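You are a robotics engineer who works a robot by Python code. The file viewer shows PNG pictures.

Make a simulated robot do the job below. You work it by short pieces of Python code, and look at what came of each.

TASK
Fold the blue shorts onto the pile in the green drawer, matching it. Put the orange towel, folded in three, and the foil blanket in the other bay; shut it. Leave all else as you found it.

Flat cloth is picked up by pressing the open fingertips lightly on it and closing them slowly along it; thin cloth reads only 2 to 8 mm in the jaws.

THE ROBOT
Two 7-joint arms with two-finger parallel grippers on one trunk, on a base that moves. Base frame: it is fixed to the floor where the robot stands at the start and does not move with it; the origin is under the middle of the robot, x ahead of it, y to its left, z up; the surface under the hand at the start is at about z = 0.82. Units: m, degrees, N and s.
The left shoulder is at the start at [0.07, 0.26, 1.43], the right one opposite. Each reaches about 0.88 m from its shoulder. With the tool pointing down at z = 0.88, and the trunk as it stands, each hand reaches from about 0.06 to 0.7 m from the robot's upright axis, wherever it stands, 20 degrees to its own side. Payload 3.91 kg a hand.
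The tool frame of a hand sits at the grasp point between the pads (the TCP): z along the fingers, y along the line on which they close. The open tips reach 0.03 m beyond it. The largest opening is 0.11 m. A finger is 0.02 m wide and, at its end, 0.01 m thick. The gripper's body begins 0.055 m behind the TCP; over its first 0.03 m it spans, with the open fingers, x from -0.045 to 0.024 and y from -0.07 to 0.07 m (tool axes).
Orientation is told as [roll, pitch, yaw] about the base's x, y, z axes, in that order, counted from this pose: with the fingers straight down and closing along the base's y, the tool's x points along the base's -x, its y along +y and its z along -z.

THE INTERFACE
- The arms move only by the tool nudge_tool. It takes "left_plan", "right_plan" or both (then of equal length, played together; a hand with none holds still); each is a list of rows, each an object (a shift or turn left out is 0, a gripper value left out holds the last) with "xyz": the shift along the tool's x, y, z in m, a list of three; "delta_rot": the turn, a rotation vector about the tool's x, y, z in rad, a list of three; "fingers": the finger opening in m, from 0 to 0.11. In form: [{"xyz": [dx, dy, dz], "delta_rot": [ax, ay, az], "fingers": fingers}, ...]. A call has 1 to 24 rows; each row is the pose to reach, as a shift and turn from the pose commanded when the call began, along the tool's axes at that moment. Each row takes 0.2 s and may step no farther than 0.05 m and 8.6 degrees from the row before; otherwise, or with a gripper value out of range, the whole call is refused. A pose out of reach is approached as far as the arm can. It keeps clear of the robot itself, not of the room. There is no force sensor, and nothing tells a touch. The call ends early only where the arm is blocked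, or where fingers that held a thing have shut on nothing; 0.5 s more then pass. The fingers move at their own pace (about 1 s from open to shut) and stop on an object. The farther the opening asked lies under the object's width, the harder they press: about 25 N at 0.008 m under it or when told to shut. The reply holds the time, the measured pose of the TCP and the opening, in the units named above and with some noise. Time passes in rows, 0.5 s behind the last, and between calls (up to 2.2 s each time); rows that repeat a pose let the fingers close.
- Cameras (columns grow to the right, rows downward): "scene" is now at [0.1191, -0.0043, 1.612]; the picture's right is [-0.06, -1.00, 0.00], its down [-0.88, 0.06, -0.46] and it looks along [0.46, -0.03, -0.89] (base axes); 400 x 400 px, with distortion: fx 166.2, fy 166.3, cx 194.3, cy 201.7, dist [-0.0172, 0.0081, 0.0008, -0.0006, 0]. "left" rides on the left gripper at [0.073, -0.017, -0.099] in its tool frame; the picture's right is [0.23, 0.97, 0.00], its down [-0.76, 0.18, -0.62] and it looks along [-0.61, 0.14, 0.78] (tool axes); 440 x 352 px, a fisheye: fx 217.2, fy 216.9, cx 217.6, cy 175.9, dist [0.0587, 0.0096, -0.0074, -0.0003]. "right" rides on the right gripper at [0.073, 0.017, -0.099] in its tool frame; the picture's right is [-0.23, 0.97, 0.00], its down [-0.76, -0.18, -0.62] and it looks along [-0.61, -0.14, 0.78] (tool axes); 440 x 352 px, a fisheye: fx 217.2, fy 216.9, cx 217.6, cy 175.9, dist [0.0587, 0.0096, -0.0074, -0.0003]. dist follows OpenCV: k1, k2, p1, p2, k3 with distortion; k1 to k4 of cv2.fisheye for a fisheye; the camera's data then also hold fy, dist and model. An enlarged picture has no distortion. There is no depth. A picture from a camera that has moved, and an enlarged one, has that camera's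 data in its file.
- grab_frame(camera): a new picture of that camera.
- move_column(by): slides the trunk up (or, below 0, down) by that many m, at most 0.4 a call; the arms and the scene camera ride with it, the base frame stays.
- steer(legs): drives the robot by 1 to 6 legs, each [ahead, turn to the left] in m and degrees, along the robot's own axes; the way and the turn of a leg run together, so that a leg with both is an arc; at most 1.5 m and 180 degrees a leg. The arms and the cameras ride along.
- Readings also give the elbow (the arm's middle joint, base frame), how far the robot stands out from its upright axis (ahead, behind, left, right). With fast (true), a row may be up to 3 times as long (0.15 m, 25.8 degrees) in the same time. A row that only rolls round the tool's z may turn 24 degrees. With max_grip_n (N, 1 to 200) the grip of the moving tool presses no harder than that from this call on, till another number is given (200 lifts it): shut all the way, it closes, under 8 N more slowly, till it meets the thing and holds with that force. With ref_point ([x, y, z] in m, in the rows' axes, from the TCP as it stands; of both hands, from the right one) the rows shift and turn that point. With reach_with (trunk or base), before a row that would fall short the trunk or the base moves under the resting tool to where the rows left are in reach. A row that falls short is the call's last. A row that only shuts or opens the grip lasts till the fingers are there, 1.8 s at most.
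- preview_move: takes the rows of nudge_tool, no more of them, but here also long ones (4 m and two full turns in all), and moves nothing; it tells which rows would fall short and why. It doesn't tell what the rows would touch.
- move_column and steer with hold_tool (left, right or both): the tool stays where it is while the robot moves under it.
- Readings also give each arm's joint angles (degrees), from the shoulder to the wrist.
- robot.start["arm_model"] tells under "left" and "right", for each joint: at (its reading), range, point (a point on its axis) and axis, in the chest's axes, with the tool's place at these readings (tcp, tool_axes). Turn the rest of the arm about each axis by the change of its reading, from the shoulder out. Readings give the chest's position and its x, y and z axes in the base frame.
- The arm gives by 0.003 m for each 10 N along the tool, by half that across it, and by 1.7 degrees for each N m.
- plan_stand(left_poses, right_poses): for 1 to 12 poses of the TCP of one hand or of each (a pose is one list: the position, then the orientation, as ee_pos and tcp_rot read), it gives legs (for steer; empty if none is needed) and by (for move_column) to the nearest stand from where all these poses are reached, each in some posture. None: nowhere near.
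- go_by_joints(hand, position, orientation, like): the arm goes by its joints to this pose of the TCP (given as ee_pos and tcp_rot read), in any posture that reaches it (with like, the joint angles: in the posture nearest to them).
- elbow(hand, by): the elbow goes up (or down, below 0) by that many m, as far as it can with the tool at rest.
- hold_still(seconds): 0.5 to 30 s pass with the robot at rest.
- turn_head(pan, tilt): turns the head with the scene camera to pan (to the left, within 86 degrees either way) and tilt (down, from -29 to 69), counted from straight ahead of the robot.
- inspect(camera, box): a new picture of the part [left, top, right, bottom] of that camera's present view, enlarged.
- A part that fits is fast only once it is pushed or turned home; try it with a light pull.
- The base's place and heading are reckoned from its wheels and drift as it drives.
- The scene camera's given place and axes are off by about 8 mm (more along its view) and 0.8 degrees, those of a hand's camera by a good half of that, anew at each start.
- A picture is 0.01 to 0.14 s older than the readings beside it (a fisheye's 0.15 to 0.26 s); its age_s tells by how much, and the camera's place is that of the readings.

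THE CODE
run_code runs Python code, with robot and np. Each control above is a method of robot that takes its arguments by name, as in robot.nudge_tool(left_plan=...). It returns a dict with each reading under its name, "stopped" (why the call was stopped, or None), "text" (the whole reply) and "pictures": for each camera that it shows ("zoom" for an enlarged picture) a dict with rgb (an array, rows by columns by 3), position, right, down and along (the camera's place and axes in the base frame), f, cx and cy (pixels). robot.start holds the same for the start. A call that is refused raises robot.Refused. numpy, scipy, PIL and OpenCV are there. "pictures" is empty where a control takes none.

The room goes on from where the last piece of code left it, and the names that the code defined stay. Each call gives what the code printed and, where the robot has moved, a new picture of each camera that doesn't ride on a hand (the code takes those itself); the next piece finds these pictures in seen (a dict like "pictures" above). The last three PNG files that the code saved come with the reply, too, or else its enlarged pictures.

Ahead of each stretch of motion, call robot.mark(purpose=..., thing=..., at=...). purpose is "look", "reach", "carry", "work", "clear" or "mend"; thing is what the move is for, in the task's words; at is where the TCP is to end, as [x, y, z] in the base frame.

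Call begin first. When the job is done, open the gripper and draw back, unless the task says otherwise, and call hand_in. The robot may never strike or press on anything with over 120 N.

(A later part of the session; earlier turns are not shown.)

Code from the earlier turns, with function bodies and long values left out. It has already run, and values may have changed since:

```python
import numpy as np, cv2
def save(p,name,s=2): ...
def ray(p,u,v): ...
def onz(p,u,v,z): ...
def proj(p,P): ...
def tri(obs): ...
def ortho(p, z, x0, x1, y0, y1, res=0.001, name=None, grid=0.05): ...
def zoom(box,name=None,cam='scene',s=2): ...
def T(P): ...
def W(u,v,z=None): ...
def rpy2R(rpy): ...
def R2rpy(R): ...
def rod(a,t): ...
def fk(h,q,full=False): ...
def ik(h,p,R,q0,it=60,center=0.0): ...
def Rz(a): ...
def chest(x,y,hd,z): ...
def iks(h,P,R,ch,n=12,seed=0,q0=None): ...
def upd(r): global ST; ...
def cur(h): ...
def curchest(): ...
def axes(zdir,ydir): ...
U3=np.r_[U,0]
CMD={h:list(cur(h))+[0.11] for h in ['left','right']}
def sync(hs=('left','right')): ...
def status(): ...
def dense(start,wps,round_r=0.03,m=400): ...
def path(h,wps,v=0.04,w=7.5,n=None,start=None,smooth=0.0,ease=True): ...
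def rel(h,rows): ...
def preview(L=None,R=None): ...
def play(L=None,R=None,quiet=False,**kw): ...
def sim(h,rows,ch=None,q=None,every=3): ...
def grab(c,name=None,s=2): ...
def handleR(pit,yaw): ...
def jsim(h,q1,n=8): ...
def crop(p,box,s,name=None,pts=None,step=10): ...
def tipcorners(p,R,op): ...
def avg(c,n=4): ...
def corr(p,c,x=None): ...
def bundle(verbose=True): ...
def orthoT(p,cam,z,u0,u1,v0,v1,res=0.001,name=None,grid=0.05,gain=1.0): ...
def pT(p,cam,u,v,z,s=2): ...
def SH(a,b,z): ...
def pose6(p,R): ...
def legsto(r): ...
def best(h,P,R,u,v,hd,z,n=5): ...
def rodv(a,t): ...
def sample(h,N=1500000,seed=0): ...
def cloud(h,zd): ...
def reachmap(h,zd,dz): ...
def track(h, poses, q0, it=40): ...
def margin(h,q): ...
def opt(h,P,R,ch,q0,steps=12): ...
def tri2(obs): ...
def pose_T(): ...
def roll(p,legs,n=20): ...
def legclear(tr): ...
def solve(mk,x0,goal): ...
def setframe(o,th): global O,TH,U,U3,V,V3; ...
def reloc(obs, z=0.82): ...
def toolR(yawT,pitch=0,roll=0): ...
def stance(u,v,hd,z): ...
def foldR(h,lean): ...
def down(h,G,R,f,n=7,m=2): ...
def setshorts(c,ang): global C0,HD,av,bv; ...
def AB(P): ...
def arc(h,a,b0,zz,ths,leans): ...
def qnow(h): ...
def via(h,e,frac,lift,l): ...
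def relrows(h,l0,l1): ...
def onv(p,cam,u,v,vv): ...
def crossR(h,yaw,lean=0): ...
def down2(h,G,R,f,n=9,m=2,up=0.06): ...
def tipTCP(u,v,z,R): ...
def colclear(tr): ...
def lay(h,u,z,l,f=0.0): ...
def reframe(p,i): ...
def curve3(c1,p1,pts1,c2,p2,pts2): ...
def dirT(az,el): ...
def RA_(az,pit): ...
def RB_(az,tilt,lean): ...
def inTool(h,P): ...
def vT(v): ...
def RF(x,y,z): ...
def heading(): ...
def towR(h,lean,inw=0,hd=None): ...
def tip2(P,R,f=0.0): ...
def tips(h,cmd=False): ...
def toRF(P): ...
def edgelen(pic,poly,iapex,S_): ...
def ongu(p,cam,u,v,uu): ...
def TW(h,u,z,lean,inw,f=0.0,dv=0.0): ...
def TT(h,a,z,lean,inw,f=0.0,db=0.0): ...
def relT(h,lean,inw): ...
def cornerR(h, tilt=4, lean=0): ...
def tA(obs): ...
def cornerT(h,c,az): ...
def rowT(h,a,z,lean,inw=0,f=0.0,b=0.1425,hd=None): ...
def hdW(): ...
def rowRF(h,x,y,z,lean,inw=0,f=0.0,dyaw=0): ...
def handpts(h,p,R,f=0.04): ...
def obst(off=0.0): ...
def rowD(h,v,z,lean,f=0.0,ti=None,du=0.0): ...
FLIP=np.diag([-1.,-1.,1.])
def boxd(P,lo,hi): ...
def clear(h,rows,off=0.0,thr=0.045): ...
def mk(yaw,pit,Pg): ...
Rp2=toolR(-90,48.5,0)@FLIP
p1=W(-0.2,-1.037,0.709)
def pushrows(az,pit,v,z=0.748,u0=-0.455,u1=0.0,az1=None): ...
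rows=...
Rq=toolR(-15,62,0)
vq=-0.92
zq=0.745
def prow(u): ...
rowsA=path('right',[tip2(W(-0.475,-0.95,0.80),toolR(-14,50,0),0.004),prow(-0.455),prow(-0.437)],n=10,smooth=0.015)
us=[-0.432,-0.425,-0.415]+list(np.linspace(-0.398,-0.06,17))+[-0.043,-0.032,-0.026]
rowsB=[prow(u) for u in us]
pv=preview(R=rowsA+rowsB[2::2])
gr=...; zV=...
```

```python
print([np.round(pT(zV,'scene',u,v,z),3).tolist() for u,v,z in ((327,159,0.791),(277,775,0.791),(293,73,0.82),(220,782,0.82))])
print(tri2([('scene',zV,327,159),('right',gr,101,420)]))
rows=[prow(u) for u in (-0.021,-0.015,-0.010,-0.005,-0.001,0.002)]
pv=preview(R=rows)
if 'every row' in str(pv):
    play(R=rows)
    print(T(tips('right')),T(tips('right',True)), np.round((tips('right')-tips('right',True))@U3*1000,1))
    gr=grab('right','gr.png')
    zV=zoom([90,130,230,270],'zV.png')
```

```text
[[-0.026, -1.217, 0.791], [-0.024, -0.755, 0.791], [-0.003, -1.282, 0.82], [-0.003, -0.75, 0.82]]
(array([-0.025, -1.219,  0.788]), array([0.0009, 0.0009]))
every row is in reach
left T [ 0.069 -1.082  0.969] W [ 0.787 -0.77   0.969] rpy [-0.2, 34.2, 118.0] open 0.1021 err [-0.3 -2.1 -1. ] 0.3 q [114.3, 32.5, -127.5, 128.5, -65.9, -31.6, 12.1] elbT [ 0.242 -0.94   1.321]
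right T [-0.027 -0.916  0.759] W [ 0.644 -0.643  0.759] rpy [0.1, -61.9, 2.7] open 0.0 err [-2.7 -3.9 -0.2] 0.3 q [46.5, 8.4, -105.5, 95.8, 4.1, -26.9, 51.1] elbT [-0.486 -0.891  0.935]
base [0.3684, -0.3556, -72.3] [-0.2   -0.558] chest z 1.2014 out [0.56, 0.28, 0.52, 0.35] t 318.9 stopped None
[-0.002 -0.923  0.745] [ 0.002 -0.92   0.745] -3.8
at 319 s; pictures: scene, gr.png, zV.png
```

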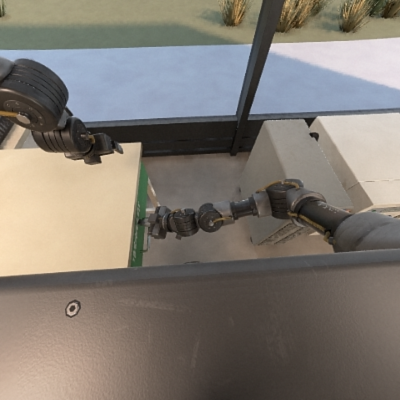

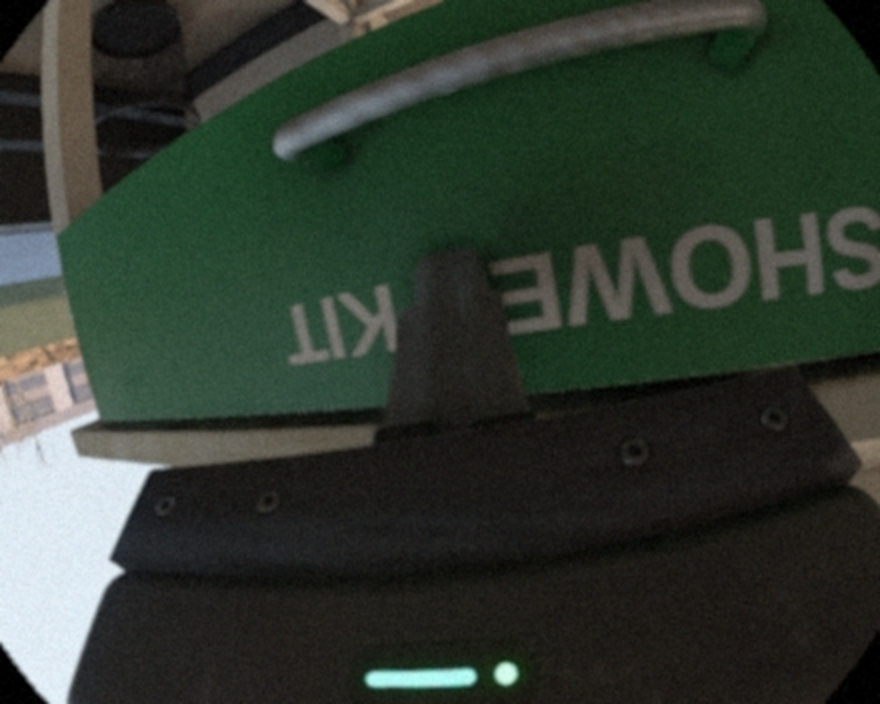

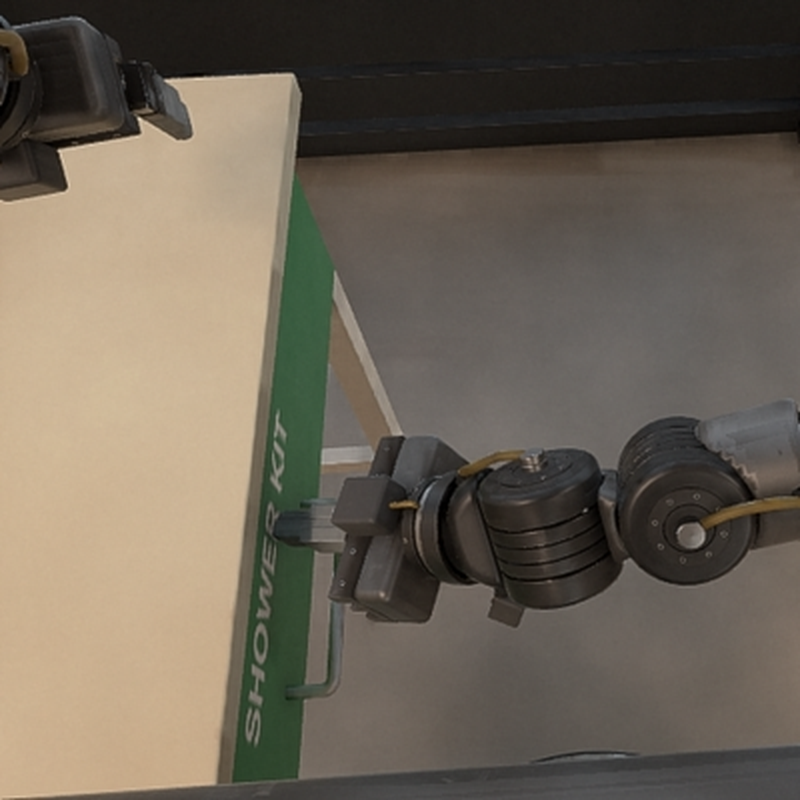

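```python
t0=tips('right')@U3
play(R=[prow(0.0045),prow(0.007)])
print(np.round((tips('right')@U3-t0)*1000,1), np.round((tips('right')-tips('right',True))@U3*1000,1), T(tips('right')))
```

```text
left T [ 0.068 -1.082  0.969] W [ 0.786 -0.771  0.969] rpy [-0.2, 34.2, 117.9] open 0.1021 err [-1.4 -2.3 -0.6] 0.3 q [114.3, 32.5, -127.5, 128.5, -65.9, -31.6, 12.1] elbT [ 0.242 -0.94   1.321]
right T [-0.027 -0.916  0.759] W [ 0.644 -0.643  0.759] rpy [0.0, -61.7, 2.8] open 0.0 err [-7.3 -5.4 -0.1] 0.4 q [46.6, 8.2, -105.4, 95.7, 3.8, -27.1, 51.3] elbT [-0.485 -0.891  0.935]
base [0.3684, -0.3556, -72.3] [-0.2   -0.558] chest z 1.2015 out [0.56, 0.28, 0.52, 0.35] t 319.4 stopped None
0.2 -8.7 [-0.002 -0.923  0.745]
at 319 s; pictures: scene
```

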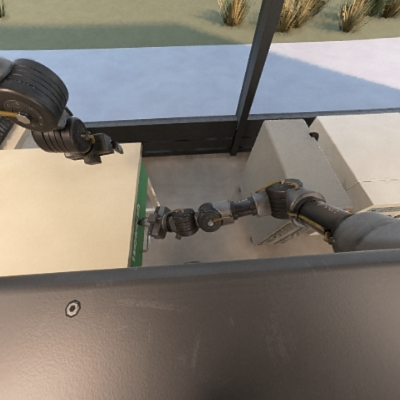

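```python
rows=[prow(-0.004),prow(-0.018)]
rows+=path('right',[tip2(W(-0.08,-0.925,0.765),toolR(-15,58,0),0.02),tip2(W(-0.24,-0.96,0.88),toolR(-15,38,0),0.11)],n=9,smooth=0.03,start=rows[-1],ease=True)
print([np.round(T(p+0.03*R[:,2]),3).tolist()+[round(f,3)] for p,R,f in rows])
pv=preview(R=rows)
if 'every row' in str(pv):
    robot.mark(purpose='clear',thing='green drawer',at=[float(x) for x in rows[-1][0]])
    play(R=rows)
    gr=grab('right','gr.png')
    zV=zoom([90,130,230,270],'zV.png')
    sA=grab('scene','sA.png')
```

```text
[[-0.004, -0.92, 0.745, 0.0], [-0.018, -0.92, 0.745, 0.0], [-0.034, -0.921, 0.75, 0.005], [-0.065, -0.924, 0.76, 0.015], [-0.094, -0.928, 0.775, 0.028], [-0.12, -0.934, 0.794, 0.043], [-0.147, -0.94, 0.813, 0.058], [-0.173, -0.946, 0.832, 0.073], [-0.2, -0.951, 0.851, 0.088], [-0.227, -0.957, 0.87, 0.103], [-0.24, -0.96, 0.88, 0.11]]
every row is in reach
left T [ 0.07  -1.081  0.968] W [ 0.787 -0.77   0.968] rpy [-0.1, 34.2, 118.0] open 0.1021 err [ 0.2 -1.2 -1.5] 0.2 q [114.1, 32.4, -127.6, 128.6, -66.0, -31.8, 12.3] elbT [ 0.242 -0.94   1.321]
right T [-0.258 -0.956  0.903] W [ 0.437 -0.753  0.903] rpy [0.3, -38.2, 2.8] open 0.11 err [-0.1 -1.1 -0.8] 0.3 q [85.4, 33.8, -106.9, 130.5, -37.7, -24.4, 96.1] elbT [-0.647 -0.949  1.167]
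base [0.3684, -0.3556, -72.3] [-0.2   -0.558] chest z 1.2023 out [0.56, 0.28, 0.52, 0.52] t 322.1 stopped None
at 322 s; pictures: scene, gr.png, zV.png, sA.png
```

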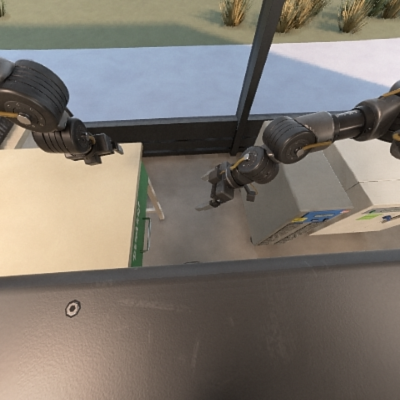

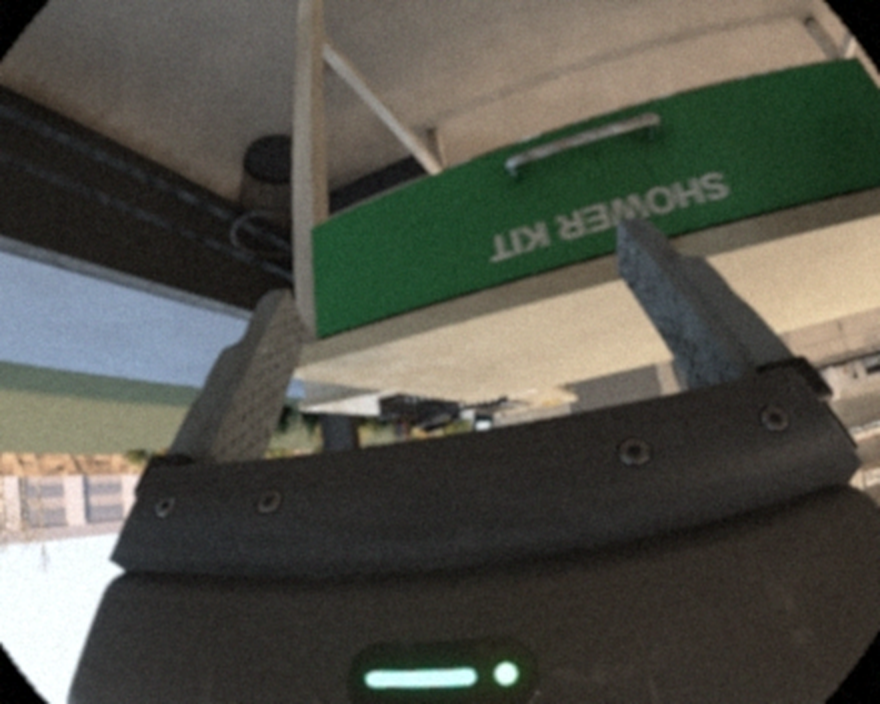

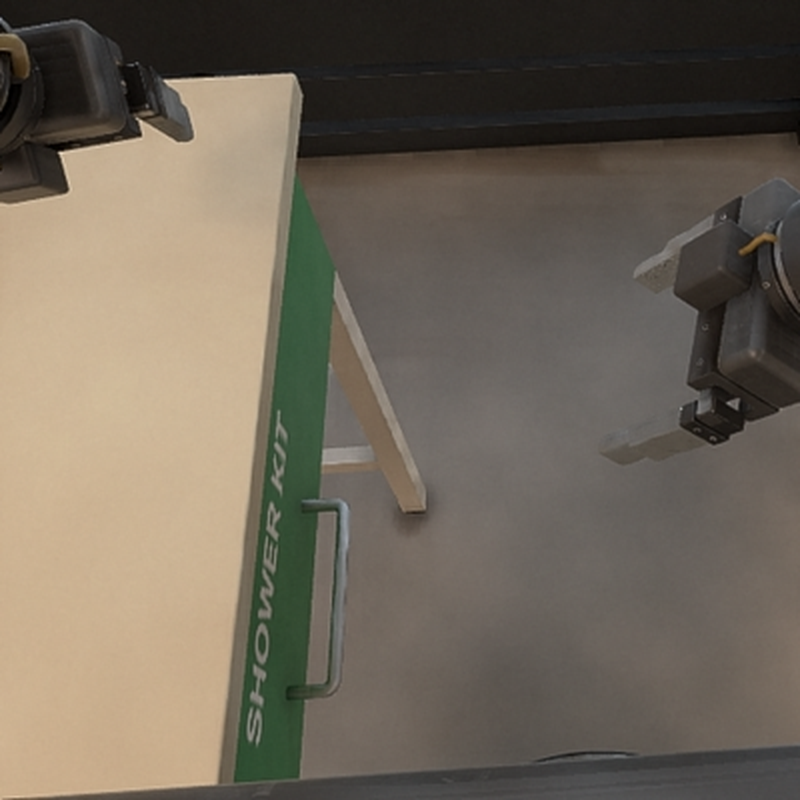

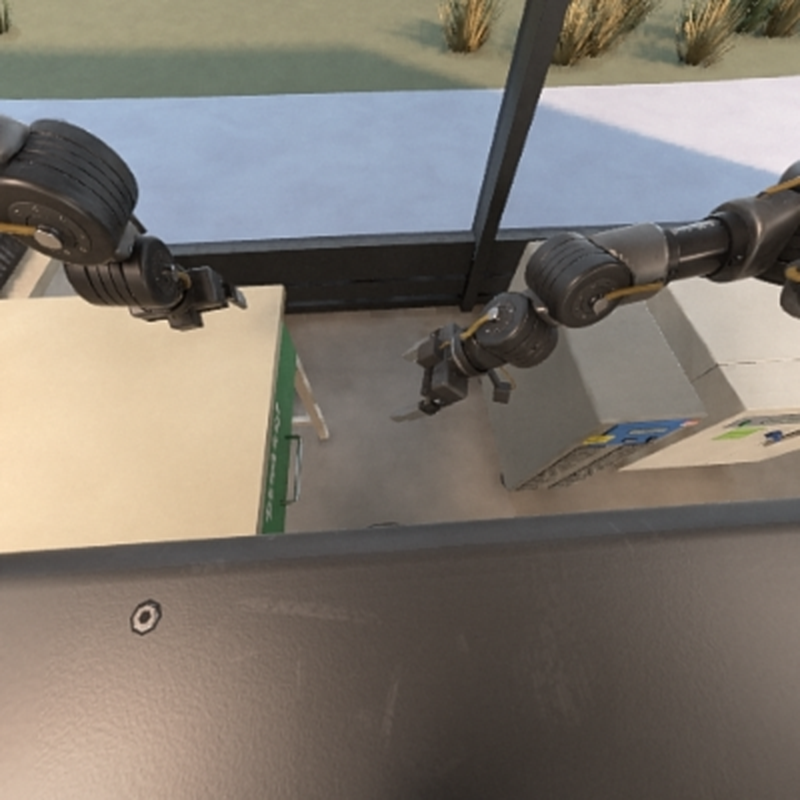

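Request:
hand_in()

```text
Handed in.
```

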